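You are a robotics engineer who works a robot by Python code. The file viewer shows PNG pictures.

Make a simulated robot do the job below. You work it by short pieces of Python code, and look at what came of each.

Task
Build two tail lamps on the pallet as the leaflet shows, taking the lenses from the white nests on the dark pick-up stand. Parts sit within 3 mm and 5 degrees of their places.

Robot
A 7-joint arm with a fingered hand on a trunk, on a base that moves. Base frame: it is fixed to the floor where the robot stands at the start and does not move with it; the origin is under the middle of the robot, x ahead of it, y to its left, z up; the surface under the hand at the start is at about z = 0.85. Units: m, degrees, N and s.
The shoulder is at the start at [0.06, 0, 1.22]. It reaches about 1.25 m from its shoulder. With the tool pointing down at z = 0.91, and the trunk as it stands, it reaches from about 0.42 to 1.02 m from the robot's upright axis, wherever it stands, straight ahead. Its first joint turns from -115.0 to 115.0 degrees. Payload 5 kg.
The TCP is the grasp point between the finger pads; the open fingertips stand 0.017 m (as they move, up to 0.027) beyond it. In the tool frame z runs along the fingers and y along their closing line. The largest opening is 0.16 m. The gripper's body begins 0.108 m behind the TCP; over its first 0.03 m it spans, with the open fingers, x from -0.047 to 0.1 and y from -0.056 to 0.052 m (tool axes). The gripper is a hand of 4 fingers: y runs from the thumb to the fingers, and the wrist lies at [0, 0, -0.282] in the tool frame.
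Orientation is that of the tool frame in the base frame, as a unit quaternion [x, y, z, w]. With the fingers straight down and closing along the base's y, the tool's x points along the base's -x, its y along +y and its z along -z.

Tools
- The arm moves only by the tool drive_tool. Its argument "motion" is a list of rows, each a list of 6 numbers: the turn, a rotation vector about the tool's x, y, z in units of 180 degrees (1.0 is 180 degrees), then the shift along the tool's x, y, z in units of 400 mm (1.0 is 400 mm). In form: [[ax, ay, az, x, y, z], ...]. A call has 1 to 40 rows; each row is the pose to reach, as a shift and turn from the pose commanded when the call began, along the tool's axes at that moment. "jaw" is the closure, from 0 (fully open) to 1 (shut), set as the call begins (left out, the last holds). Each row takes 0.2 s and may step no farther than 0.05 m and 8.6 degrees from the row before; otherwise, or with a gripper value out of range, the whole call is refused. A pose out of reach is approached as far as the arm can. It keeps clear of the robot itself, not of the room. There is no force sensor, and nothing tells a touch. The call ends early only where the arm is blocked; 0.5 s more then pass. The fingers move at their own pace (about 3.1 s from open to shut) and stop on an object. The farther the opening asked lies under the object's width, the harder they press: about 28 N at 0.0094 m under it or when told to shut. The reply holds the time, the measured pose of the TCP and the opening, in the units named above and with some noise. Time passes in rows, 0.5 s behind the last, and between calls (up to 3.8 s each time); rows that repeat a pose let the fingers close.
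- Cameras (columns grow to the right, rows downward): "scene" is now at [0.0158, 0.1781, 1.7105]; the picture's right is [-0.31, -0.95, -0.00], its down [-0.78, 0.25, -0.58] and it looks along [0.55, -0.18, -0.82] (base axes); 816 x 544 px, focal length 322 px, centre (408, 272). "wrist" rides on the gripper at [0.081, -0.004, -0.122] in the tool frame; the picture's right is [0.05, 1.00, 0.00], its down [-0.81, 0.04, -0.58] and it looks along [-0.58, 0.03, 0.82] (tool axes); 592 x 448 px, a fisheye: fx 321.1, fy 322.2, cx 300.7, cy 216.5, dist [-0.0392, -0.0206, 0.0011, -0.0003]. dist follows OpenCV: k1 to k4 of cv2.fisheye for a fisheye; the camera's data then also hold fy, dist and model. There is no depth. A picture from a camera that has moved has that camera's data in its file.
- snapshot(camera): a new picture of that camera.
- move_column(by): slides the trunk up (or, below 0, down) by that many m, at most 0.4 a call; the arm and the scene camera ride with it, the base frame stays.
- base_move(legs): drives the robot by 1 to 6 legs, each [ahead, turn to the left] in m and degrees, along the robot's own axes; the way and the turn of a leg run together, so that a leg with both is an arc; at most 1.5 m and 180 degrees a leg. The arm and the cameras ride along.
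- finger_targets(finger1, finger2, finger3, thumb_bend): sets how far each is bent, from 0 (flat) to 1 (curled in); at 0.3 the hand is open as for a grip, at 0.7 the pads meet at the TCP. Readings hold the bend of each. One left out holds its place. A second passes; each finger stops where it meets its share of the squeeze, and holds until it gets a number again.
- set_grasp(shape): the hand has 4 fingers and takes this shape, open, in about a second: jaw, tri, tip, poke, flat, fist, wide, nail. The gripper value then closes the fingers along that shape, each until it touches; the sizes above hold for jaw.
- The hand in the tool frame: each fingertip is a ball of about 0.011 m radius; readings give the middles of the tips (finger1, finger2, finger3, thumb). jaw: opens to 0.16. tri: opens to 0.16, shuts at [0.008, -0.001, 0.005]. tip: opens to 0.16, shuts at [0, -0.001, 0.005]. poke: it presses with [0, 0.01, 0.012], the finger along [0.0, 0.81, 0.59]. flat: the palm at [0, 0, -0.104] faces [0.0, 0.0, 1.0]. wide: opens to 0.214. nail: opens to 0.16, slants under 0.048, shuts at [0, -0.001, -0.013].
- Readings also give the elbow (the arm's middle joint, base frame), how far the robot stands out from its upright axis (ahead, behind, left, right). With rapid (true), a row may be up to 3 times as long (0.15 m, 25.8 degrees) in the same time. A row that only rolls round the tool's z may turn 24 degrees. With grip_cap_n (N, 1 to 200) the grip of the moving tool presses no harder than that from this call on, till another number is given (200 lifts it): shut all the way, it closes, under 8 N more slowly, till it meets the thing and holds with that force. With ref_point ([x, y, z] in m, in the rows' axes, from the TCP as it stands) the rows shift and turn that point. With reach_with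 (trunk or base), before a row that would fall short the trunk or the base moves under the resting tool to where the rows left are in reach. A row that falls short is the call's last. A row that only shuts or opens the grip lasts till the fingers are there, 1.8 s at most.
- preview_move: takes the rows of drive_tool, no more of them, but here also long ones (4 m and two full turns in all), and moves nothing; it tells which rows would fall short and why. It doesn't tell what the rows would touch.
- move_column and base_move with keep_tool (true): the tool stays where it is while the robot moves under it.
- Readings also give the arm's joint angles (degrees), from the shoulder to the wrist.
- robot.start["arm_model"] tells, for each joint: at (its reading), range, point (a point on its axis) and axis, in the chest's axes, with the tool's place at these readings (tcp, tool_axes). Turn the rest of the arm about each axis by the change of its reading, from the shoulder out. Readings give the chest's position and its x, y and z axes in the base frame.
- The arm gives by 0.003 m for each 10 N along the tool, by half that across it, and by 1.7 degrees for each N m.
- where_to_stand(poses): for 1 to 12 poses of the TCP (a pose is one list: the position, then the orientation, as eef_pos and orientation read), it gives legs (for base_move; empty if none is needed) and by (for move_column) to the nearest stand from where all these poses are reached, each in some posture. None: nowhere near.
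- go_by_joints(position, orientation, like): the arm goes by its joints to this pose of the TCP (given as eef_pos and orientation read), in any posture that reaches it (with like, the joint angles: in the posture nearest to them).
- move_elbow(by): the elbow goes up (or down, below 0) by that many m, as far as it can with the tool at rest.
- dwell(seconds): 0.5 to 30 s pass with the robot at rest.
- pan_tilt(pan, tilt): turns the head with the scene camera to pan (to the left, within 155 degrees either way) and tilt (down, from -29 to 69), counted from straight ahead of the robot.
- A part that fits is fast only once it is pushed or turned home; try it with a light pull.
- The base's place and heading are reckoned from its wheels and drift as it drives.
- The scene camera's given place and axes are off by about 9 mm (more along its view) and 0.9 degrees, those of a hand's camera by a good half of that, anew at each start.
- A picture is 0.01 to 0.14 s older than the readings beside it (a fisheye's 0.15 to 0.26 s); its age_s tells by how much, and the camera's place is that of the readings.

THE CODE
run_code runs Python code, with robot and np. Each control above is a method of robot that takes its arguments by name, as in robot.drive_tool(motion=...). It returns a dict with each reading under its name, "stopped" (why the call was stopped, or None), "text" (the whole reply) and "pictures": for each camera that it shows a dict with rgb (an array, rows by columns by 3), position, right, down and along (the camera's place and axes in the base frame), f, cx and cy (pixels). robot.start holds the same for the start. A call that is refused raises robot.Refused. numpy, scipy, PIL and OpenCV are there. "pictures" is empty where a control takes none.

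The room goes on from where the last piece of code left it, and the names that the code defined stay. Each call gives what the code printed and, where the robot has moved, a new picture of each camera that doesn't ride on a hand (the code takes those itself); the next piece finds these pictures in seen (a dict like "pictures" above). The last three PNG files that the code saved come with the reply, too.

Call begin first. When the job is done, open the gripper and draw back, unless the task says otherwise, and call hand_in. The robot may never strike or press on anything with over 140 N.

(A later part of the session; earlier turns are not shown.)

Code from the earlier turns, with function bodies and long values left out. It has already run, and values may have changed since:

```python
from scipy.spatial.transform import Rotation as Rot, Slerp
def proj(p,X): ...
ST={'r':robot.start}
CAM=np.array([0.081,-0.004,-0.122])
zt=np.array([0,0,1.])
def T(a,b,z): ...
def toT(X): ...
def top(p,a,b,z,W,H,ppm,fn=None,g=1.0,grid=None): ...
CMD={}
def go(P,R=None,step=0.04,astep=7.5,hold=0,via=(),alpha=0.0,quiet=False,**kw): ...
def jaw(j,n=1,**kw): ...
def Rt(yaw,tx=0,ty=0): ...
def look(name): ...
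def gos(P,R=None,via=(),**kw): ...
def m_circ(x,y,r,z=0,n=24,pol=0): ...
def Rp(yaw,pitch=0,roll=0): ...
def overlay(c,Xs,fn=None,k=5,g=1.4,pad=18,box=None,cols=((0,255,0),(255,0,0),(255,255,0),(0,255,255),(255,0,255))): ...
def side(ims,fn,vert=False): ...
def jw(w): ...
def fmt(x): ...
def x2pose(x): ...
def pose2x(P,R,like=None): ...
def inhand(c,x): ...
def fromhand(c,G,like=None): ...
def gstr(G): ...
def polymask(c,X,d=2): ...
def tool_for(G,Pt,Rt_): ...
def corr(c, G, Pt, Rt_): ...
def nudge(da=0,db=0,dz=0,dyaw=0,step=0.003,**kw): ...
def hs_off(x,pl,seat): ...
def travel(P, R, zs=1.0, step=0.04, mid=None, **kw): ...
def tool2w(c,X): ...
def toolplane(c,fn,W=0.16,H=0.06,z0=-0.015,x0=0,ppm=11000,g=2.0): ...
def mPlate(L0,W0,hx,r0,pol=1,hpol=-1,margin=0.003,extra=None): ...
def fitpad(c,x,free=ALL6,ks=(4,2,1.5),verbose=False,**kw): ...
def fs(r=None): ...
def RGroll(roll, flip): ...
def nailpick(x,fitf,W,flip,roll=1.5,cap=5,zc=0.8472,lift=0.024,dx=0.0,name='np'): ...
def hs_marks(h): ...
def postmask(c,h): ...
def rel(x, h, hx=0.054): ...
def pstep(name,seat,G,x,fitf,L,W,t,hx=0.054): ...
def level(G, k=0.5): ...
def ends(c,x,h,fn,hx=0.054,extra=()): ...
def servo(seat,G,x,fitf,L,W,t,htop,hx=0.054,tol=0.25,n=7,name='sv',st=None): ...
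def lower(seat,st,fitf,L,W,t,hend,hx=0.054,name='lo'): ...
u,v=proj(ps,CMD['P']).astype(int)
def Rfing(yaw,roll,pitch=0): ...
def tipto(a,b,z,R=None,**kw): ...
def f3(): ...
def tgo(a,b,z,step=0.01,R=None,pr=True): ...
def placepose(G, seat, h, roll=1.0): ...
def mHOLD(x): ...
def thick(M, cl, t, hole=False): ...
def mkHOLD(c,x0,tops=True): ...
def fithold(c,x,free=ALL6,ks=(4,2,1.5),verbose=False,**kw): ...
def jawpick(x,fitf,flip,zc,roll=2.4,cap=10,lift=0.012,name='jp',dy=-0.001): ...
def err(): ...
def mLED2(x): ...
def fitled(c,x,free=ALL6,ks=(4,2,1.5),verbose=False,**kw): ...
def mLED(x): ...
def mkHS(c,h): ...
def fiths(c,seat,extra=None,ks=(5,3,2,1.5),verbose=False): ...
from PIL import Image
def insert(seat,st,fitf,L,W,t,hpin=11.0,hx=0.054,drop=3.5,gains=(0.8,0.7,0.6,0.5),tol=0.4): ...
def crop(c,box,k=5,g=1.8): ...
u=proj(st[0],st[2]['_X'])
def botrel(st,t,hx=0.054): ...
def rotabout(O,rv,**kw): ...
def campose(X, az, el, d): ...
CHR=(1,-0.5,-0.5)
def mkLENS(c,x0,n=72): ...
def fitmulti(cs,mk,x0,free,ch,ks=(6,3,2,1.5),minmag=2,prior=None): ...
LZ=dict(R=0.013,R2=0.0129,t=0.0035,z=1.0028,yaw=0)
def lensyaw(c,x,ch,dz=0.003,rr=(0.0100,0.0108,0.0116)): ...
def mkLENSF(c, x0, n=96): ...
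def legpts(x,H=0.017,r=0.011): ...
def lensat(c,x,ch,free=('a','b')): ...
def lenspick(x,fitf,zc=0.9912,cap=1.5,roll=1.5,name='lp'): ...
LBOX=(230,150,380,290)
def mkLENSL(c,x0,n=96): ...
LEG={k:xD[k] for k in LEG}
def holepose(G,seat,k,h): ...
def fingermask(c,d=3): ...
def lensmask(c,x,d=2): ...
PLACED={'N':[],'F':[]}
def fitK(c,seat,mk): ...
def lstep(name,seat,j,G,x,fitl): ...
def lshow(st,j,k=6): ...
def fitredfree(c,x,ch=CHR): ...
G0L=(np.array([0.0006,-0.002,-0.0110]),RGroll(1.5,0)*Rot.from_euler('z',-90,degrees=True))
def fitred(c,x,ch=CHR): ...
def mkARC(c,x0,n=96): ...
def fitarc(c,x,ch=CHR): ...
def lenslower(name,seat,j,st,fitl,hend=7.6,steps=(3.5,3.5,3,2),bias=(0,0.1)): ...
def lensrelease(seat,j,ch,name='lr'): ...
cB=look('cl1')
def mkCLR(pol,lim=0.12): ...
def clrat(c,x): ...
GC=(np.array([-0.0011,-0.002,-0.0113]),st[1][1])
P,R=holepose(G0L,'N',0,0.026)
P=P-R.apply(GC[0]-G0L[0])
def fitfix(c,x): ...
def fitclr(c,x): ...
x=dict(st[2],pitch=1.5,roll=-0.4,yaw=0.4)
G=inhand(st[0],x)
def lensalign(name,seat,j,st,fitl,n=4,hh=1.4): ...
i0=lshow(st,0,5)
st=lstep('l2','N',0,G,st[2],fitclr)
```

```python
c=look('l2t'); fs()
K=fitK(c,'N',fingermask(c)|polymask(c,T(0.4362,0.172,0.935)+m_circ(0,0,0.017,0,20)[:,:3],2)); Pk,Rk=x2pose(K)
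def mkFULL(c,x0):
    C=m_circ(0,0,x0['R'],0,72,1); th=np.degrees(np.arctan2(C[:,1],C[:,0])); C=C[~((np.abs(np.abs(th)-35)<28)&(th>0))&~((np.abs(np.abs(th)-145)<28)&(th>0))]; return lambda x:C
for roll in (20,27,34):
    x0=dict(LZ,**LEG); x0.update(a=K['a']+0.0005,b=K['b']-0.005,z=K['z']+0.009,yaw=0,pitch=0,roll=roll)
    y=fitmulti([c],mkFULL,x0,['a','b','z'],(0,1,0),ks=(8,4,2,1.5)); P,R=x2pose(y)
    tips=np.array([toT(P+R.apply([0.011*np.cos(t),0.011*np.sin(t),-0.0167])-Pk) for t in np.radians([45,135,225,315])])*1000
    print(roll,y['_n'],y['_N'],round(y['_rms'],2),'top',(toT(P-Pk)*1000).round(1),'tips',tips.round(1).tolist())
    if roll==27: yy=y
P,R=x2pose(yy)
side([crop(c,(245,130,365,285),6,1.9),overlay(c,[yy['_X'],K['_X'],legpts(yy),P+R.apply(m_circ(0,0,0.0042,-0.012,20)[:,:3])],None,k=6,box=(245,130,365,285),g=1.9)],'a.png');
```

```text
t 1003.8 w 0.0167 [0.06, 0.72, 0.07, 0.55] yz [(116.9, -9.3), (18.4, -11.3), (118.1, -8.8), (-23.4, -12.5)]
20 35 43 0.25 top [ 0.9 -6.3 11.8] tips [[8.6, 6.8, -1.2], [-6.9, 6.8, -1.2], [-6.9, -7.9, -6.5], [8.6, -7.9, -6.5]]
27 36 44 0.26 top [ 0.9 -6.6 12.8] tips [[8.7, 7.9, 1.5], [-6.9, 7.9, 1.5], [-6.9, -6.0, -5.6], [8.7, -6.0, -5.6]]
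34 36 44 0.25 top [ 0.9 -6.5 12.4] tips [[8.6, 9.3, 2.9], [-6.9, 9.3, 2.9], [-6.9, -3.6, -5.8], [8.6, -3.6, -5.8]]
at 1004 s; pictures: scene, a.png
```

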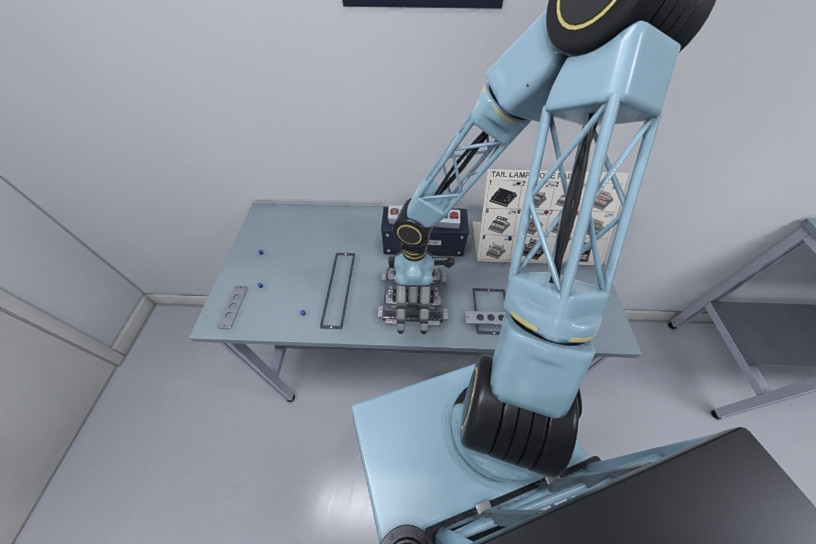

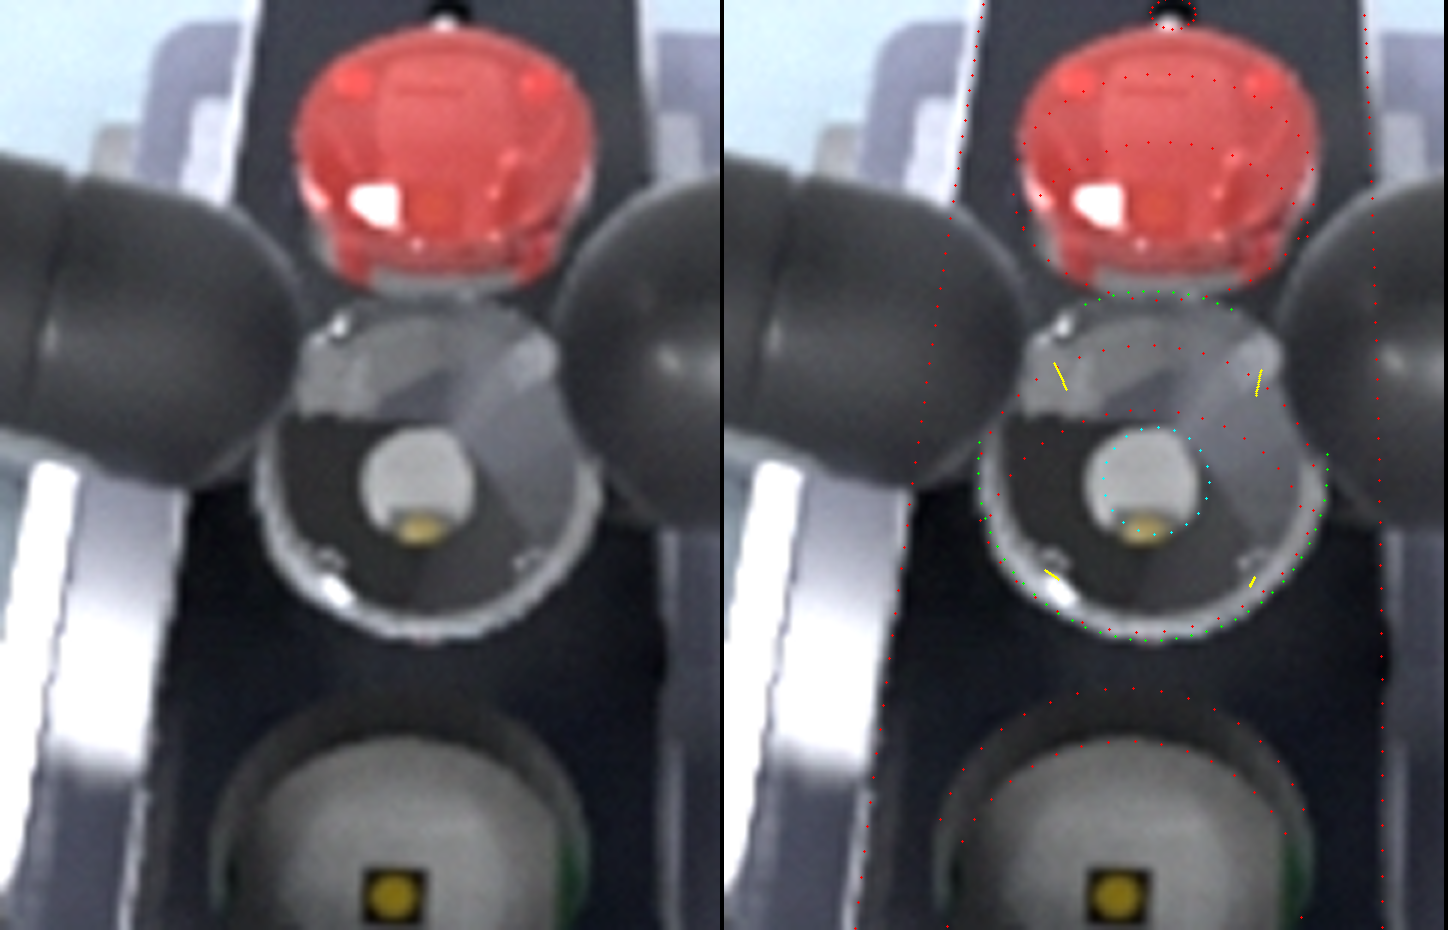

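```python
B2=(245,130,365,285); ims=[]
nudge(0,0,-3.5,step=0.001); c=look('l2u'); fs(); ims.append(crop(c,B2,5,1.9))
K=fitK(c,'N',fingermask(c)|polymask(c,T(0.4362,0.172,0.935)+m_circ(0,0,0.017,0,20)[:,:3],2)); Pk,Rk=x2pose(K)
y=fitmulti([c],mkFULL,dict(yy,z=yy['z']-0.003),['a','b','z'],(0,1,0),ks=(8,4,2,1.5)); P,R=x2pose(y); print(y['_n'],(toT(P-Pk)*1000).round(1))
ims.append(overlay(c,[y['_X'],K['_X'],legpts(y),P+R.apply(m_circ(0,0,0.0042,-0.012,20)[:,:3])],None,k=5,box=B2,g=1.9))
side(ims,'a.png');
```

```text
t 1005.3 w 0.018 [0.06, 0.72, 0.07, 0.55] yz [(116.9, -9.3), (18.4, -11.3), (118.1, -8.8), (-22.3, -13.9)]
32 [ 1.  -9.  17.3]
at 1005 s; pictures: scene, a.png
```

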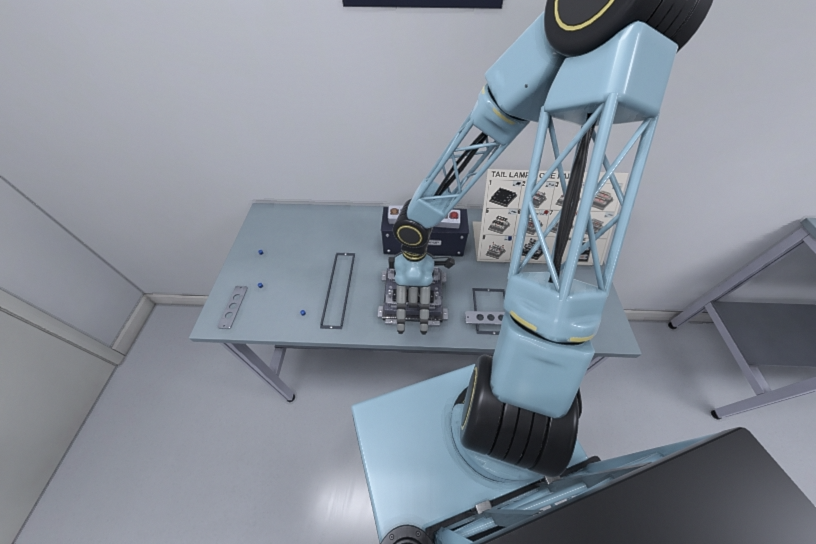

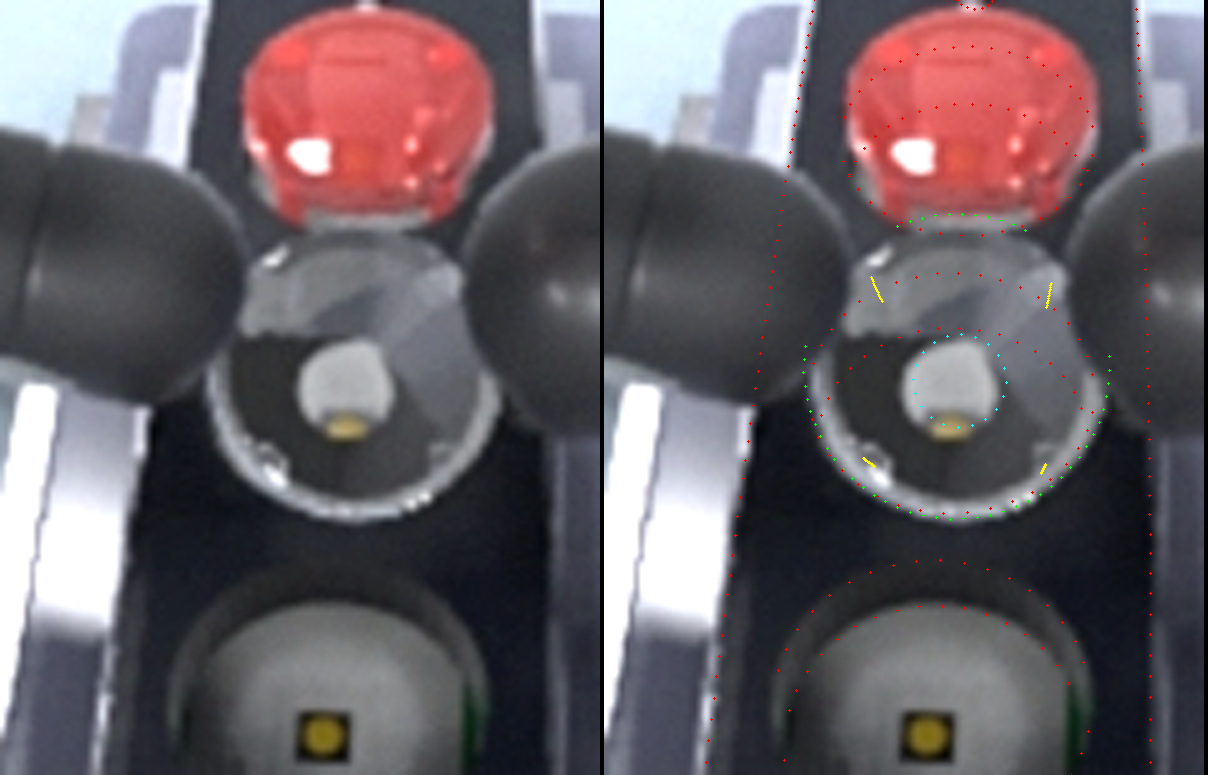

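```python
jaw(jw(0.032),3); c=look('l2v0'); ims=[crop(c,B2,5,1.9)]
go(CMD['P']+0.02*zt,step=0.005); cA=look('l2v1'); ims.append(crop(cA,B2,5,1.9))
side(ims,'a.png')
go(T(0.4362,0.1745,1.0),step=0.02); jaw(jw(0.10),2)
go(T(0.4362,0.1745,1.01),Rt(0)); R=Rt(0)*Rot.from_euler('y',-30,degrees=True)
P=T(0.4362,0.1745,0.934)+0.175*(-R.apply([-0.45,0.03,0.89]))-R.apply(CAM); print(toT(P),[toT(P+R.apply(f)).round(3) for f in ST['r']['fingertips']])
```

```text
[0.42127356 0.17325    0.96435336] [array([0.387, 0.298, 0.961]), array([0.424, 0.233, 0.959]), array([0.441, 0.296, 0.99 ]), array([0.423, 0.111, 0.961])]
at 1015 s; pictures: scene, a.png
```

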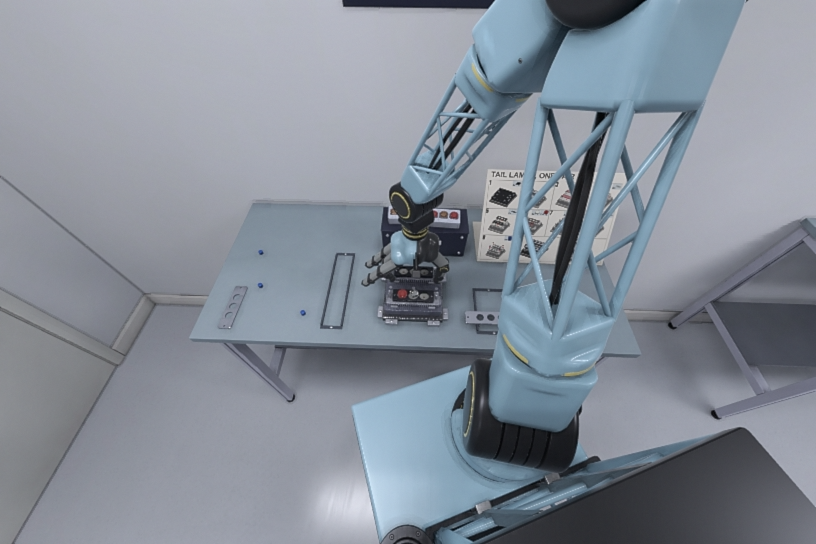

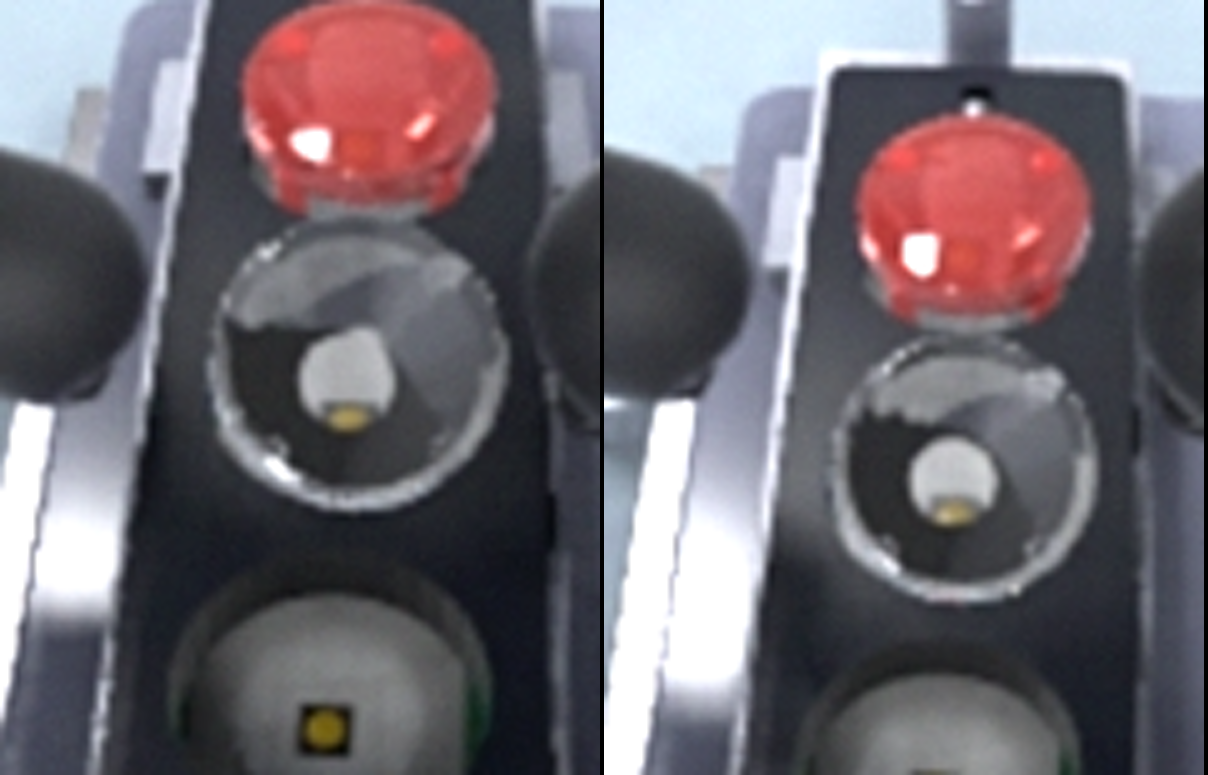

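```python
R=Rt(0)*Rot.from_euler('y',-15,degrees=True)
gos(T(0.425,0.1745,0.975),R,step=0.02); cB=look('l2v2'); print(toT(cB['position']))
def mkTOP(c,x0):
    C=m_circ(0,0,x0['R'],0,72,1); return lambda x:C
K=fitK(cA,'N',fingermask(cA)|polymask(cA,T(0.4362,0.172,0.935)+m_circ(0,0,0.017,0,20)[:,:3],2)); Pk,Rk=x2pose(K)
y=dict(yy,roll=27,pitch=3,z=K['z']+0.0105,b=K['b']-0.0055); y=fitmulti([cA],mkTOP,y,['a','b','z'],(0,1,0),ks=(4,2,1.5)); print(y['_n'],(toT(x2pose(y)[0]-Pk)*1000).round(1))
K2_=fitK(cB,'N',polymask(cB,T(0.4362,0.172,0.935)+m_circ(0,0,0.017,0,20)[:,:3],2)); dK=x2pose(K2_)[0]-Pk; print(toT(dK))
u,v=proj(cB,T(0.4362,0.1745,0.932)).astype(int); bb=(u-85,v-45,u+85,v+45)
side([crop(cB,bb,8,1.9),overlay(cB,[y['_X']+dK,K2_['_X'],legpts(y)+dK],None,k=8,box=bb,g=1.9)],'a.png',True);
```

```text
would fall short: row 1 (row 1: joint 4 at its end (1 is at the shoulder); short by 0.012 m and 5.0 degrees; the last pose is in reach with the trunk moved by -0.15 m; with reach_with the robot looks for a place from which the rows are in reach)
fingertips at the last pose, as now bent (base frame): [[0.472, 0.143, 0.982], [0.481, 0.07, 0.969], [0.526, 0.121, 0.995], [0.438, -0.044, 0.971]]
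Traceback (most recent call last):
  File "code142", line 2, in <module>
    gos(T(0.425,0.1745,0.975),R,step=0.02); cB=look('l2v2'); print(toT(cB['position']))
    ~~~^^^^^^^^^^^^^^^^^^^^^^^^^^^^^^^^^^^
  File "code16", line 16, in gos
    assert safe(P,R,via)
           ~~~~^^^^^^^^^
AssertionError
at 1015 s; pictures: scene
```

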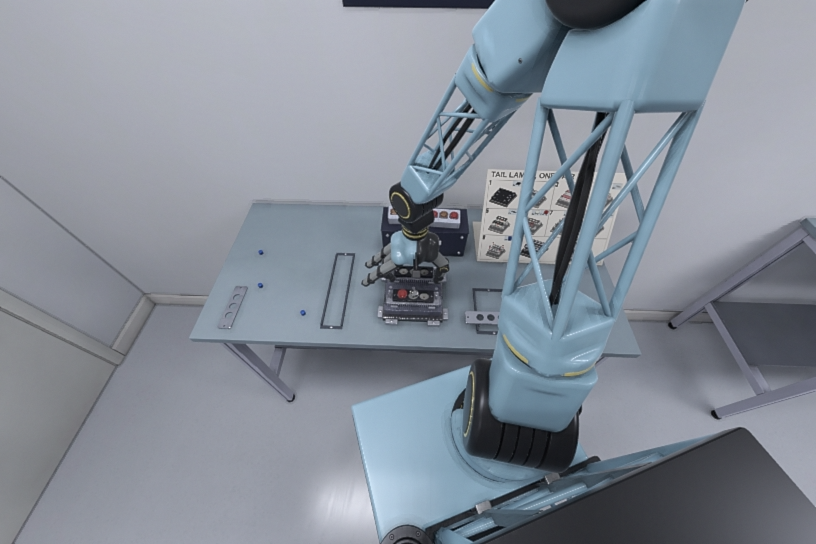

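```python
gos(T(0.43,0.1745,0.975),Rt(0),step=0.02); cB=look('l2v2'); print(toT(cB['position']))
def mkTOP(c,x0):
    C=m_circ(0,0,x0['R'],0,72,1); return lambda x:C
K=fitK(cA,'N',fingermask(cA)|polymask(cA,T(0.4362,0.172,0.935)+m_circ(0,0,0.017,0,20)[:,:3],2)); Pk,Rk=x2pose(K)
y=dict(yy,roll=27,pitch=3,z=K['z']+0.0105,b=K['b']-0.0055); y=fitmulti([cA],mkTOP,y,['a','b','z'],(0,1,0),ks=(4,2,1.5)); print(y['_n'],(toT(x2pose(y)[0]-Pk)*1000).round(1))
K2_=fitK(cB,'N',polymask(cB,T(0.4362,0.172,0.935)+m_circ(0,0,0.017,0,20)[:,:3],2)); dK=x2pose(K2_)[0]-Pk; print(toT(dK))
u,v=proj(cB,T(0.4362,0.1745,0.932)).astype(int); bb=(u-85,v-45,u+85,v+45)
side([crop(cB,bb,8,1.9),overlay(cB,[y['_X']+dK,K2_['_X'],legpts(y)+dK],None,k=8,box=bb,g=1.9)],'a.png',True);
```

```text
[0.34632135 0.17204697 1.09956344]
62 [ 1.1 -6.7 13.7]
[-0.00042192 -0.0007878  -0.00034166]
at 1016 s; pictures: scene, a.png
```

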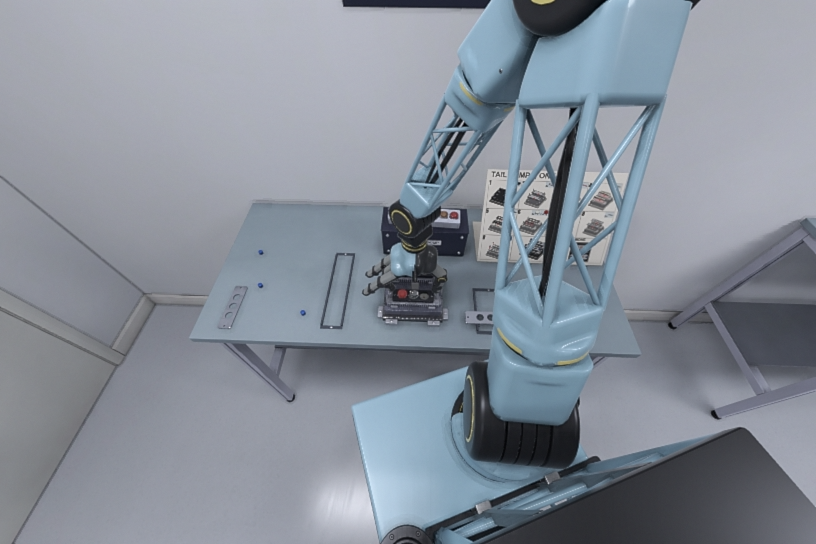

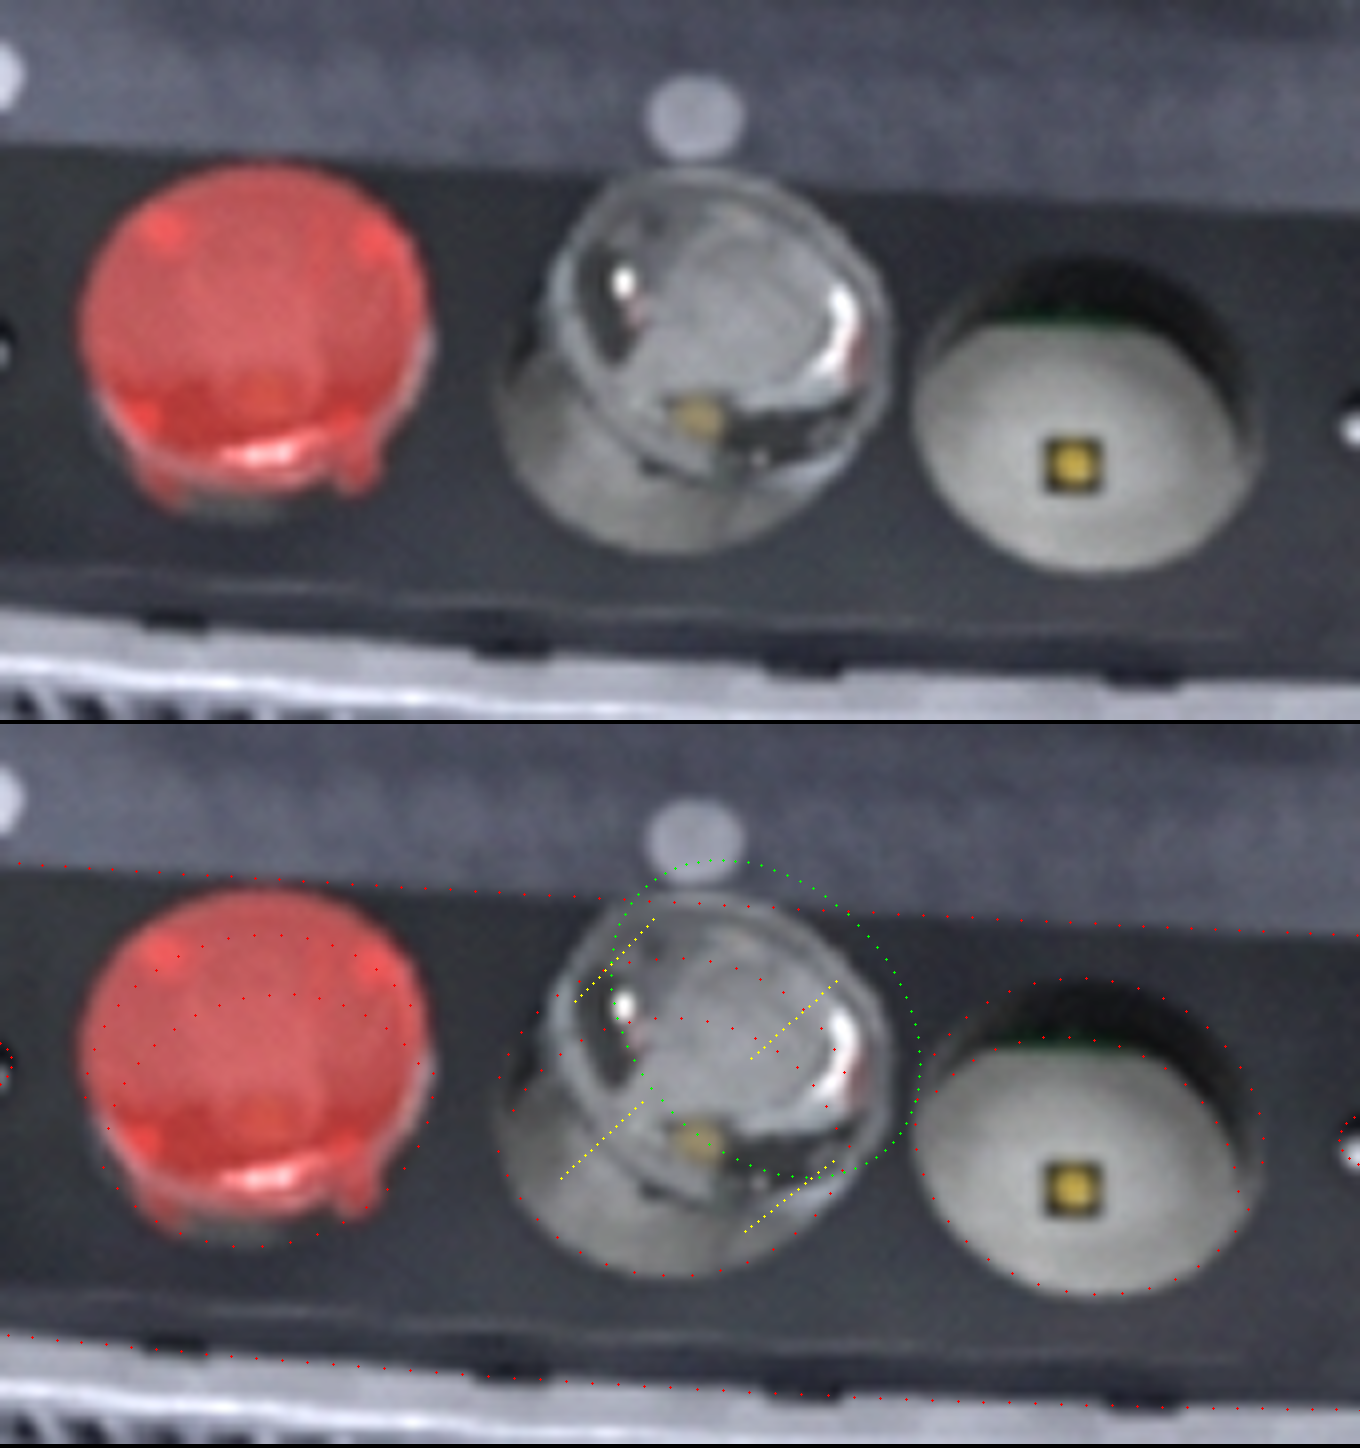

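```python
cB2=dict(cB); cB2['position']=np.array(cB['position'])-dK
y0=dict(y,a=K['a']+0.0009,b=K['b']-0.0047,z=K['z']+0.0098,R=0.013,R2=0.013,t=0.004,roll=25,pitch=3)
y2=fitmulti([cA,cB2],mkLENS,y0,['a','b','z','pitch','roll','R'],(0,1,0),ks=(3,2,1.5)); P,R=x2pose(y2); print(fmt(y2),(toT(P-Pk)*1000).round(1))
print('tips',(np.array([toT(P+R.apply([0.0112*np.cos(t),0.0112*np.sin(t),-0.017])-Pk) for t in np.radians([45,135,225,315])])*1000).round(1).tolist())
r0=dict(y0,a=K['a'],b=K['b']+0.032,z=K['z']+0.007,roll=0,pitch=0)
r2=fitmulti([cA,cB2],mkLENSF,r0,['a','b','z','R'],CHR,ks=(3,2,1.5)); print(fmt(r2),(toT(x2pose(r2)[0]-Pk)*1000).round(1))
side([overlay(cA,[y2['_Xs'][0],r2['_Xs'][0],legpts(y2)],None,k=7,g=1.9,pad=10),overlay(cB2,[y2['_Xs'][1],r2['_Xs'][1],legpts(y2)],None,k=7,g=1.9,pad=10)],'a.png');
```

```text
pitch=10.02 roll=23.88 bias=0.00 R=13.05 R2=13.00 t=4.00 z=937.10 yaw=0.00 lr=11.00 lw=1.47 H=16.70 a=437.82 b=170.09 | inl 105/131 rms 0.28 [ 1.3 -4.8 10.8]
tips [[6.9, 9.3, -2.7], [-8.7, 9.3, 0.0], [-9.8, -5.1, -6.3], [5.8, -5.1, -9.0]]
pitch=0.00 roll=0.00 bias=0.00 R=12.99 R2=13.00 t=4.00 z=933.25 yaw=0.00 lr=11.00 lw=1.47 H=16.70 a=437.20 b=206.47 | inl 114/114 rms 0.16 [ 0.7 31.6  6.9]
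at 1016 s; pictures: a.png
```

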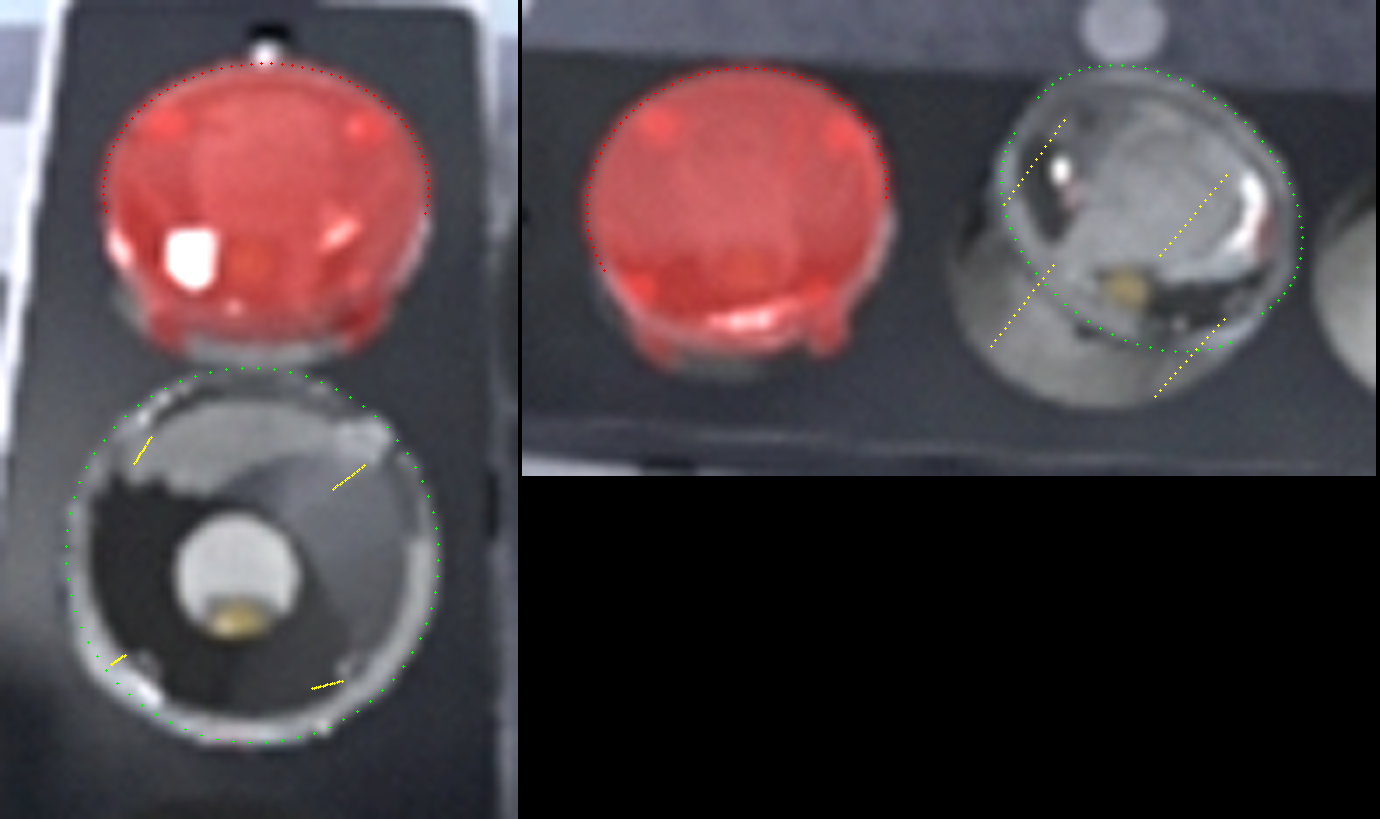

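```python
LREL=x2pose(y2)[0]-Pk; RL=Rp(0,8,24)
Gt=(np.array([0.0003,-0.0015,-0.0108]),G0L[1])
jaw(jw(0.031),3,grip_cap_n=1.5); gos(T(0.4362,0.1745,1.0),Rt(0)); gos(T(0.4362,0.16,1.0),Rt(90))
P,R=tool_for(Gt,Pk+LREL,RL)
def tpt(P,R,p): return (toT(P+R.apply(p)-Pk)*1000).round(1)
print('thumb nail open/shut',tpt(P,R,[0,-0.0205,-0.0028]),tpt(P,R,[0,-0.0175,-0.0028]),'finger nail',tpt(P,R,[0,0.017,-0.002]),'idle',tpt(P,R,[0.03,0.122,-0.012]),tpt(P,R,[-0.03,0.122,-0.012]),'thumb knuckle',tpt(P,R,[0,-0.07,-0.04]))
gos(P-R.apply([0,0,0.05]),R,step=0.02); gos(P-R.apply([0,0,0.012]),R,step=0.01)
def clearview(name):
    c=look(name); K=fitK(c,'N',fingermask(c)|polymask(c,T(0.4362,0.172,0.935)+m_circ(0,0,0.016,0,20)[:,:3],2)); Pk_=x2pose(K)[0]
    y=dict(y2); y.update(pose2x(Pk_+LREL,RL,y2)); Pm,Rm=x2pose(y); M=mkLENS(c,y)(y); y['_X']=Pm+Rm.apply(M[:,:3])
    print('K',fmt(K)[-60:],gstr(inhand(c,y)),'holder in tool',(c['toolR'].inv().apply(Pk_-c['toolP'])*1000).round(1)); return c,K,y
c,K,y=clearview('l2w'); side([crop(c,B2,6,1.9),overlay(c,[y['_X'],K['_X']],None,k=6,box=B2,g=1.9)],'a.png'); fs()
```

```text
thumb nail open/shut [18.8 -1.1  0.6] [15.9 -1.1  1.1] finger nail [-18.3  -1.1   6. ] idle [-122.1  -33.7   20. ] [-118.7   21.1   44.2] thumb knuckle [ 73.4 -15.7  26.1]
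K  a=437.16 b=174.05 z=925.45 yaw=89.73 | inl 136/375 rms 0.25 inhand [ 1.12 -2.25  1.66] ypr [-90.06  -1.47  -0.13] holder in tool [ 1.2 -2.8 13.5]
t 1025.3 w 0.0303 [0.01, 0.68, 0.03, 0.53] yz [(124.8, -15.3), (25.9, -12.3), (122.2, -11.9), (-28.1, -14.5)]
at 1025 s; pictures: scene, a.png
```

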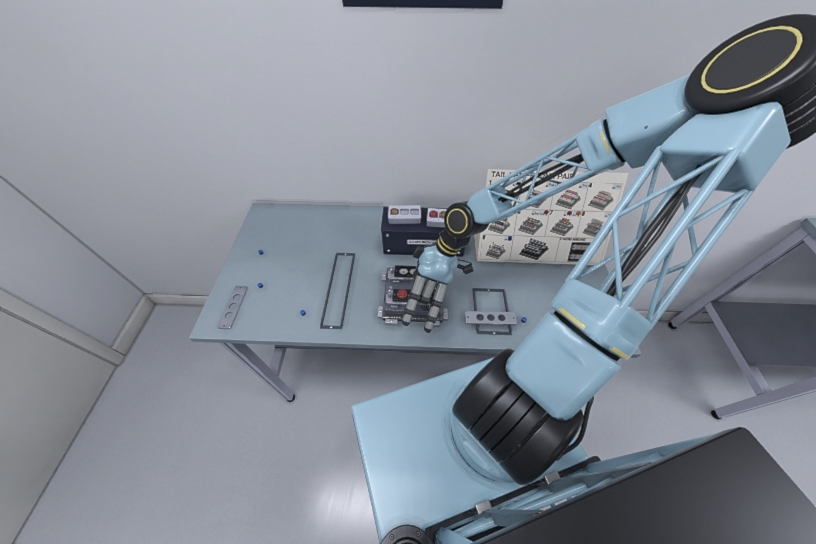

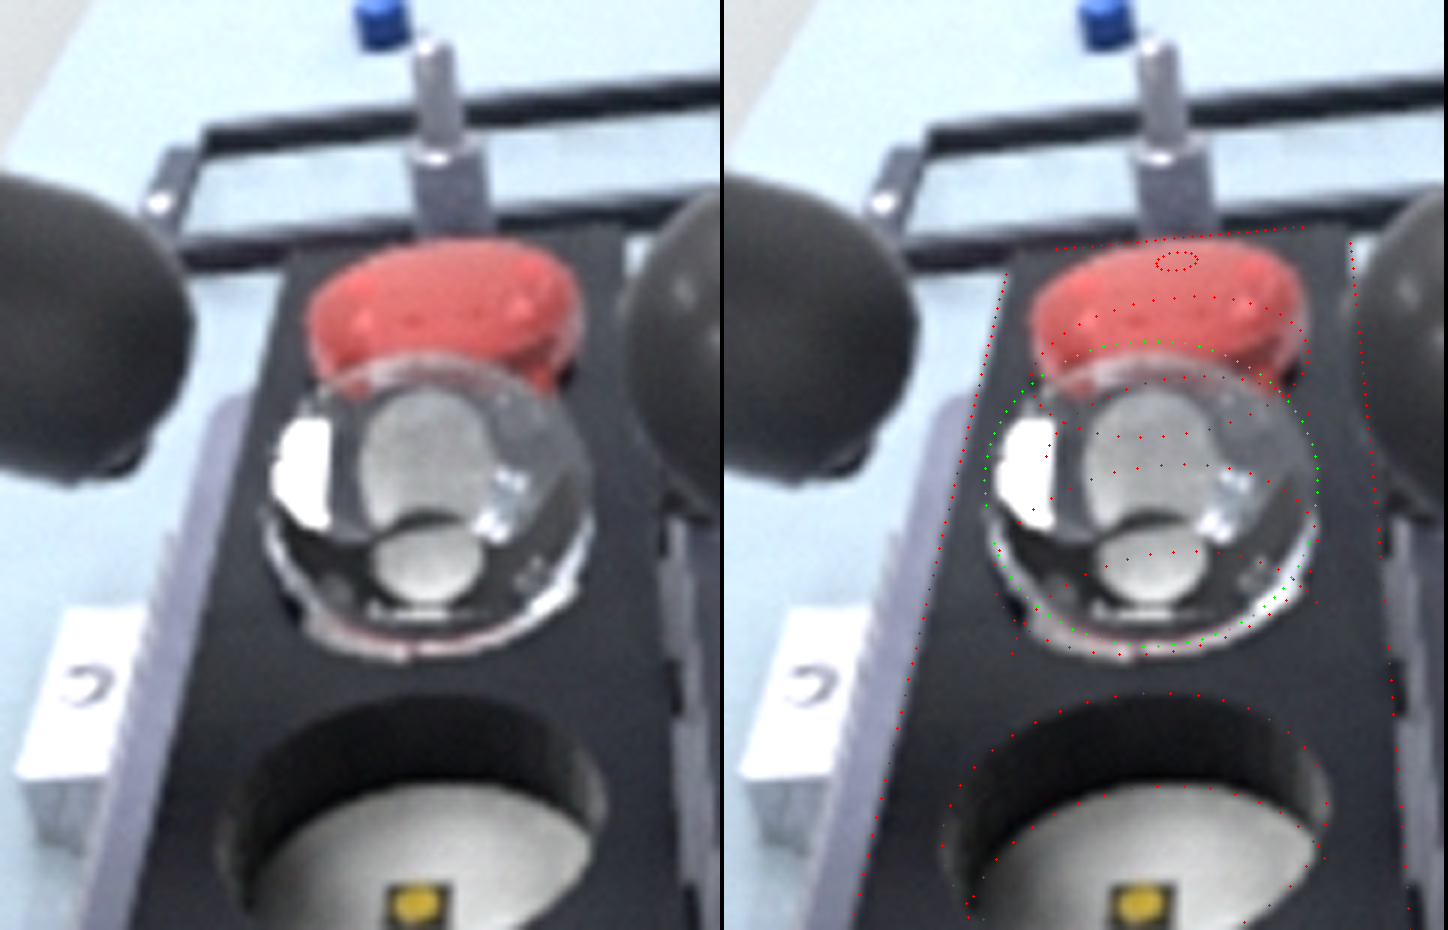

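```python
R=CMD['R']; go(CMD['P']+R.apply([0.0010,-0.0008,0.0128]),step=0.003); c,K,y=clearview('l2x'); print(err()); fs()
side([crop(c,LBOX,5,1.7),overlay(c,[y['_X'],K['_X']],None,k=5,box=LBOX,g=1.7)],'a.png');
```

```text
K  a=436.90 b=173.89 z=926.00 yaw=89.91 | inl 141/376 rms 0.27 inhand [  0.21  -0.32 -11.66] ypr [-9.012e+01 -1.410e+00 -6.000e-02] holder in tool [ 0.3 -0.8  0.2]
[-0.  -0.  -1.1]
t 1027.2 w 0.0304 [0.01, 0.68, 0.03, 0.53] yz [(124.8, -15.3), (25.9, -12.3), (122.2, -11.9), (-28.1, -14.5)]
at 1027 s; pictures: scene, a.png
```

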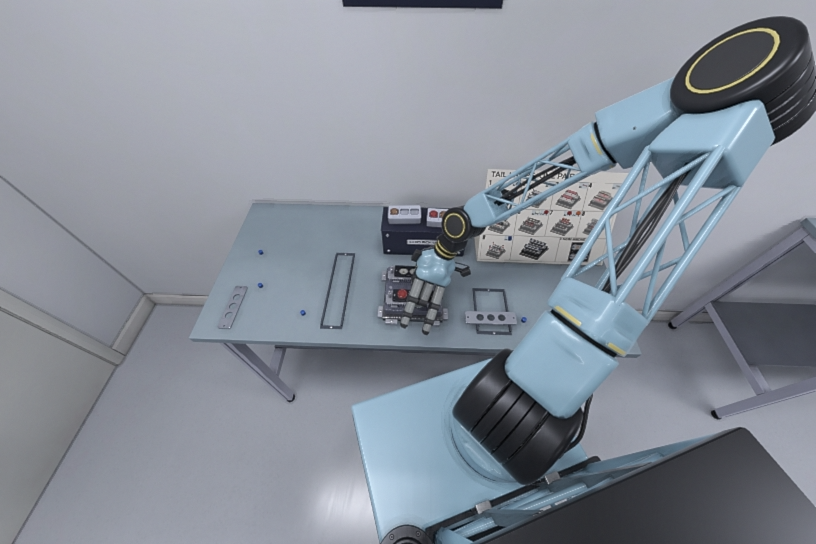

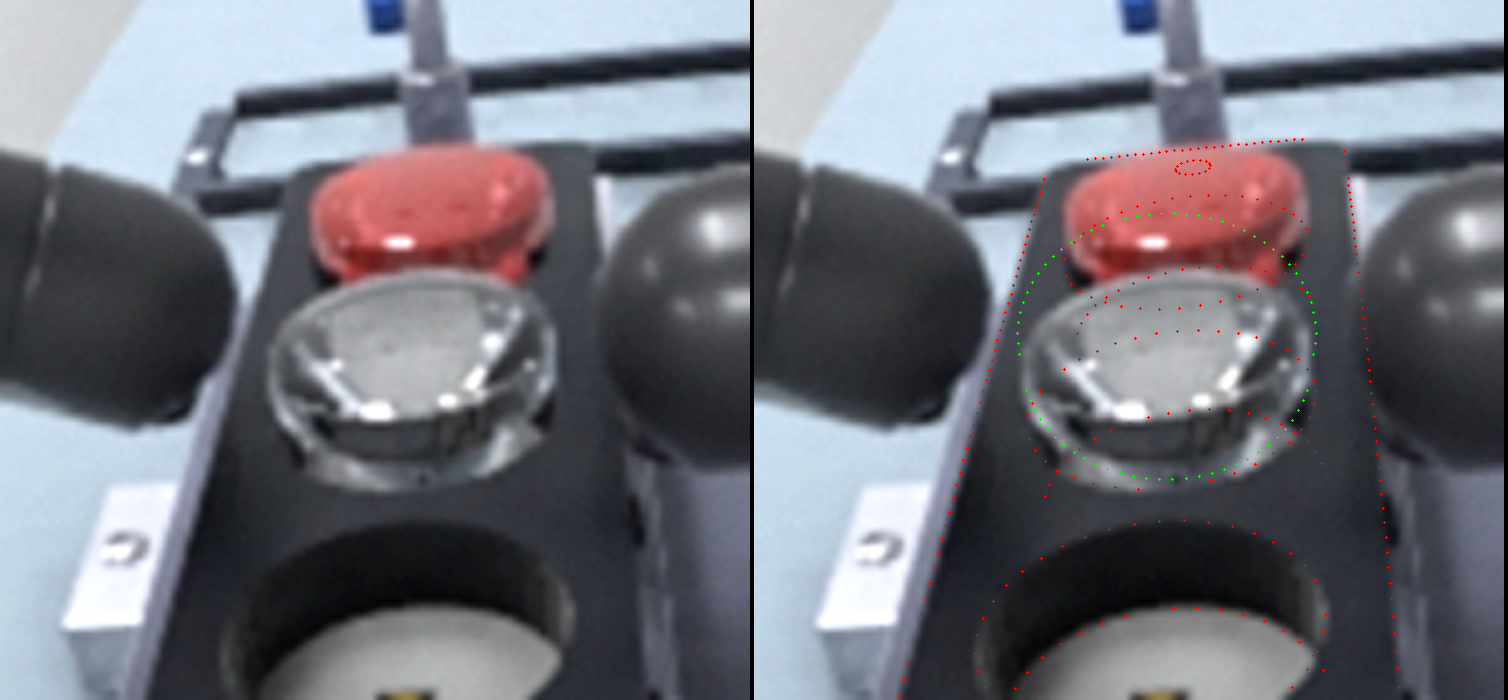

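```python
R=CMD['R']; go(CMD['P']-R.apply([0,0,0.015]),step=0.004); go(CMD['P']+0.03*zt,step=0.015); PLACED['N'].append(0)
gos(T(0.4362,0.1745,0.96),Rt(90),step=0.02); cA=look('l2y')
gos(T(0.4362,0.245,0.972),Rt(90),step=0.02); cB=look('l2z')
K=fitK(cA,'N',fingermask(cA)); Pk=x2pose(K)[0]; K2_=fitK(cB,'N',fingermask(cB)); dK=x2pose(K2_)[0]-Pk; cB2=dict(cB); cB2['position']=np.array(cB['position'])-dK
y0=dict(y2,a=K['a'],b=K['b'],z=K['z']+0.007,roll=0,pitch=0,R=0.013)
y3=fitmulti([cA,cB2],mkLENSF,y0,['a','b','z'],(0,1,0),ks=(3,2,1.5)); print(y3['_n'],y3['_N'],(toT(x2pose(y3)[0]-Pk)*1000).round(1))
side([overlay(cA,[y3['_Xs'][0]],None,k=9,g=1.9,pad=14),top(cB2,K['a'],K['b'],K['z']+0.004,0.04,0.04,18000,None,g=2.2,grid=0.005)],'a.png');
```

```text
117 144 [0.3 1.4 5.9]
at 1033 s; pictures: scene, a.png
```

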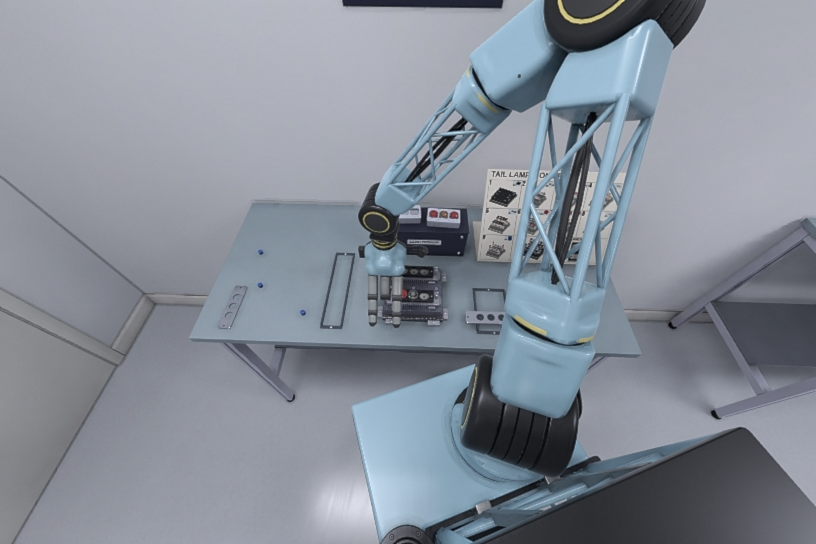

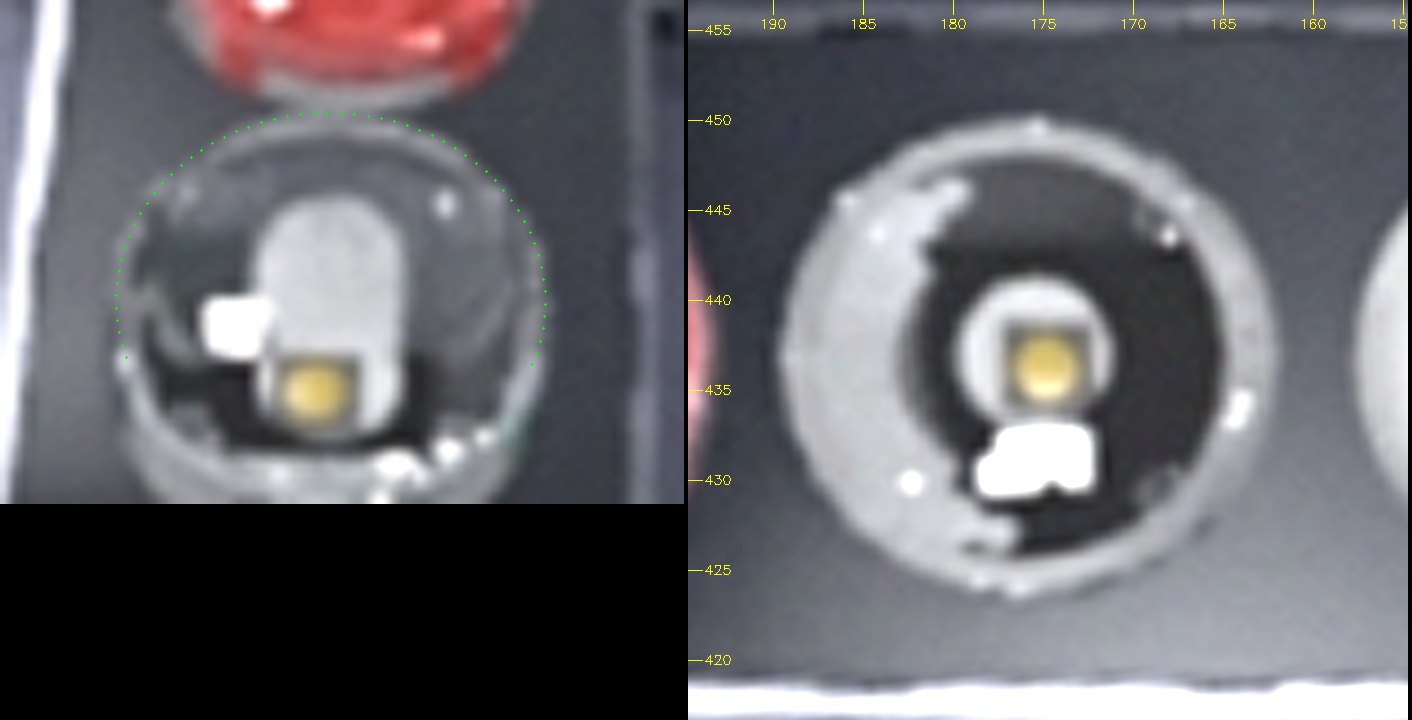

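```python
def getlens(key,a,b,yaw,ch,name):
    jaw(jw(0.032),1,grip_cap_n=1.5)
    travel(T(a,b,1.022),Rt(90+yaw,-1.5),1.035,step=0.03)
    c=look(name); x=dict(LZ,**LEG); x.update(a=a,b=b,yaw=yaw); x=lensat(c,x,ch); yw=lensyaw(c,x,ch); print(key,round(x['a']*1e3,1),round(x['b']*1e3,1),x['_n'],yw)
    assert x['_n']>35 and abs(yw[0]-yaw)<4
    x['yaw']=(yaw+yw[0])/2
    c,x=lenspick(x,lambda c,x:lensat(c,x,ch),zc=0.9912); g=inhand(c,x)[0]; ims=[overlay(c,[x['_X']],None,k=4,box=LBOX,g=1.3)]
    assert abs(g[1]+0.0012)<0.0018 and abs(g[0])<0.0022
    jaw(1,3,grip_cap_n=1.5); c=look('lpg'); fs(); ims.append(crop(c,LBOX,4,1.3))
    go(CMD['P']+0.005*zt,step=0.002); c=look('lpl'); fs()
    x=fitred(c,fromhand(c,G0L,x),ch); G=inhand(c,x); print(gstr(G),x['_n']); ims.append(overlay(c,[x['_X']],None,k=4,box=LBOX,g=1.3))
    side(ims,'a.png'); return c,x,G
c,x,G=getlens('RR1',0.6972,0.1196,13.5,CHR,'l3a')
```

```text
RR1 696.1 118.2 59 (np.float32(14.2), 10.4)
pre [-0.52 -1.43  2.68] 55
pre [ 0.27 -0.55 -7.33] 58
down [  0.13  -0.86 -11.23] 52 [0.1 0.5 1.1]
t 1040.8 w 0.0318 [0.01, 0.67, 0.03, 0.52] yz [(124.8, -15.3), (25.9, -12.3), (122.2, -11.9), (-28.8, -14.2)]
t 1042.4 w 0.0228 [0.07, 0.7, 0.05, 0.54] yz [(118.0, -8.8), (21.7, -12.6), (119.1, -10.8), (-24.3, -15.4)]
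t 1043.9 w 0.022 [0.08, 0.71, 0.08, 0.54] yz [(116.8, -9.7), (21.7, -12.6), (118.2, -9.3), (-25.2, -14.1)]
inhand [  0.17  -1.85 -11.  ] ypr [-88.64   1.38   0.23] 70
at 1044 s; pictures: scene, a.png
```

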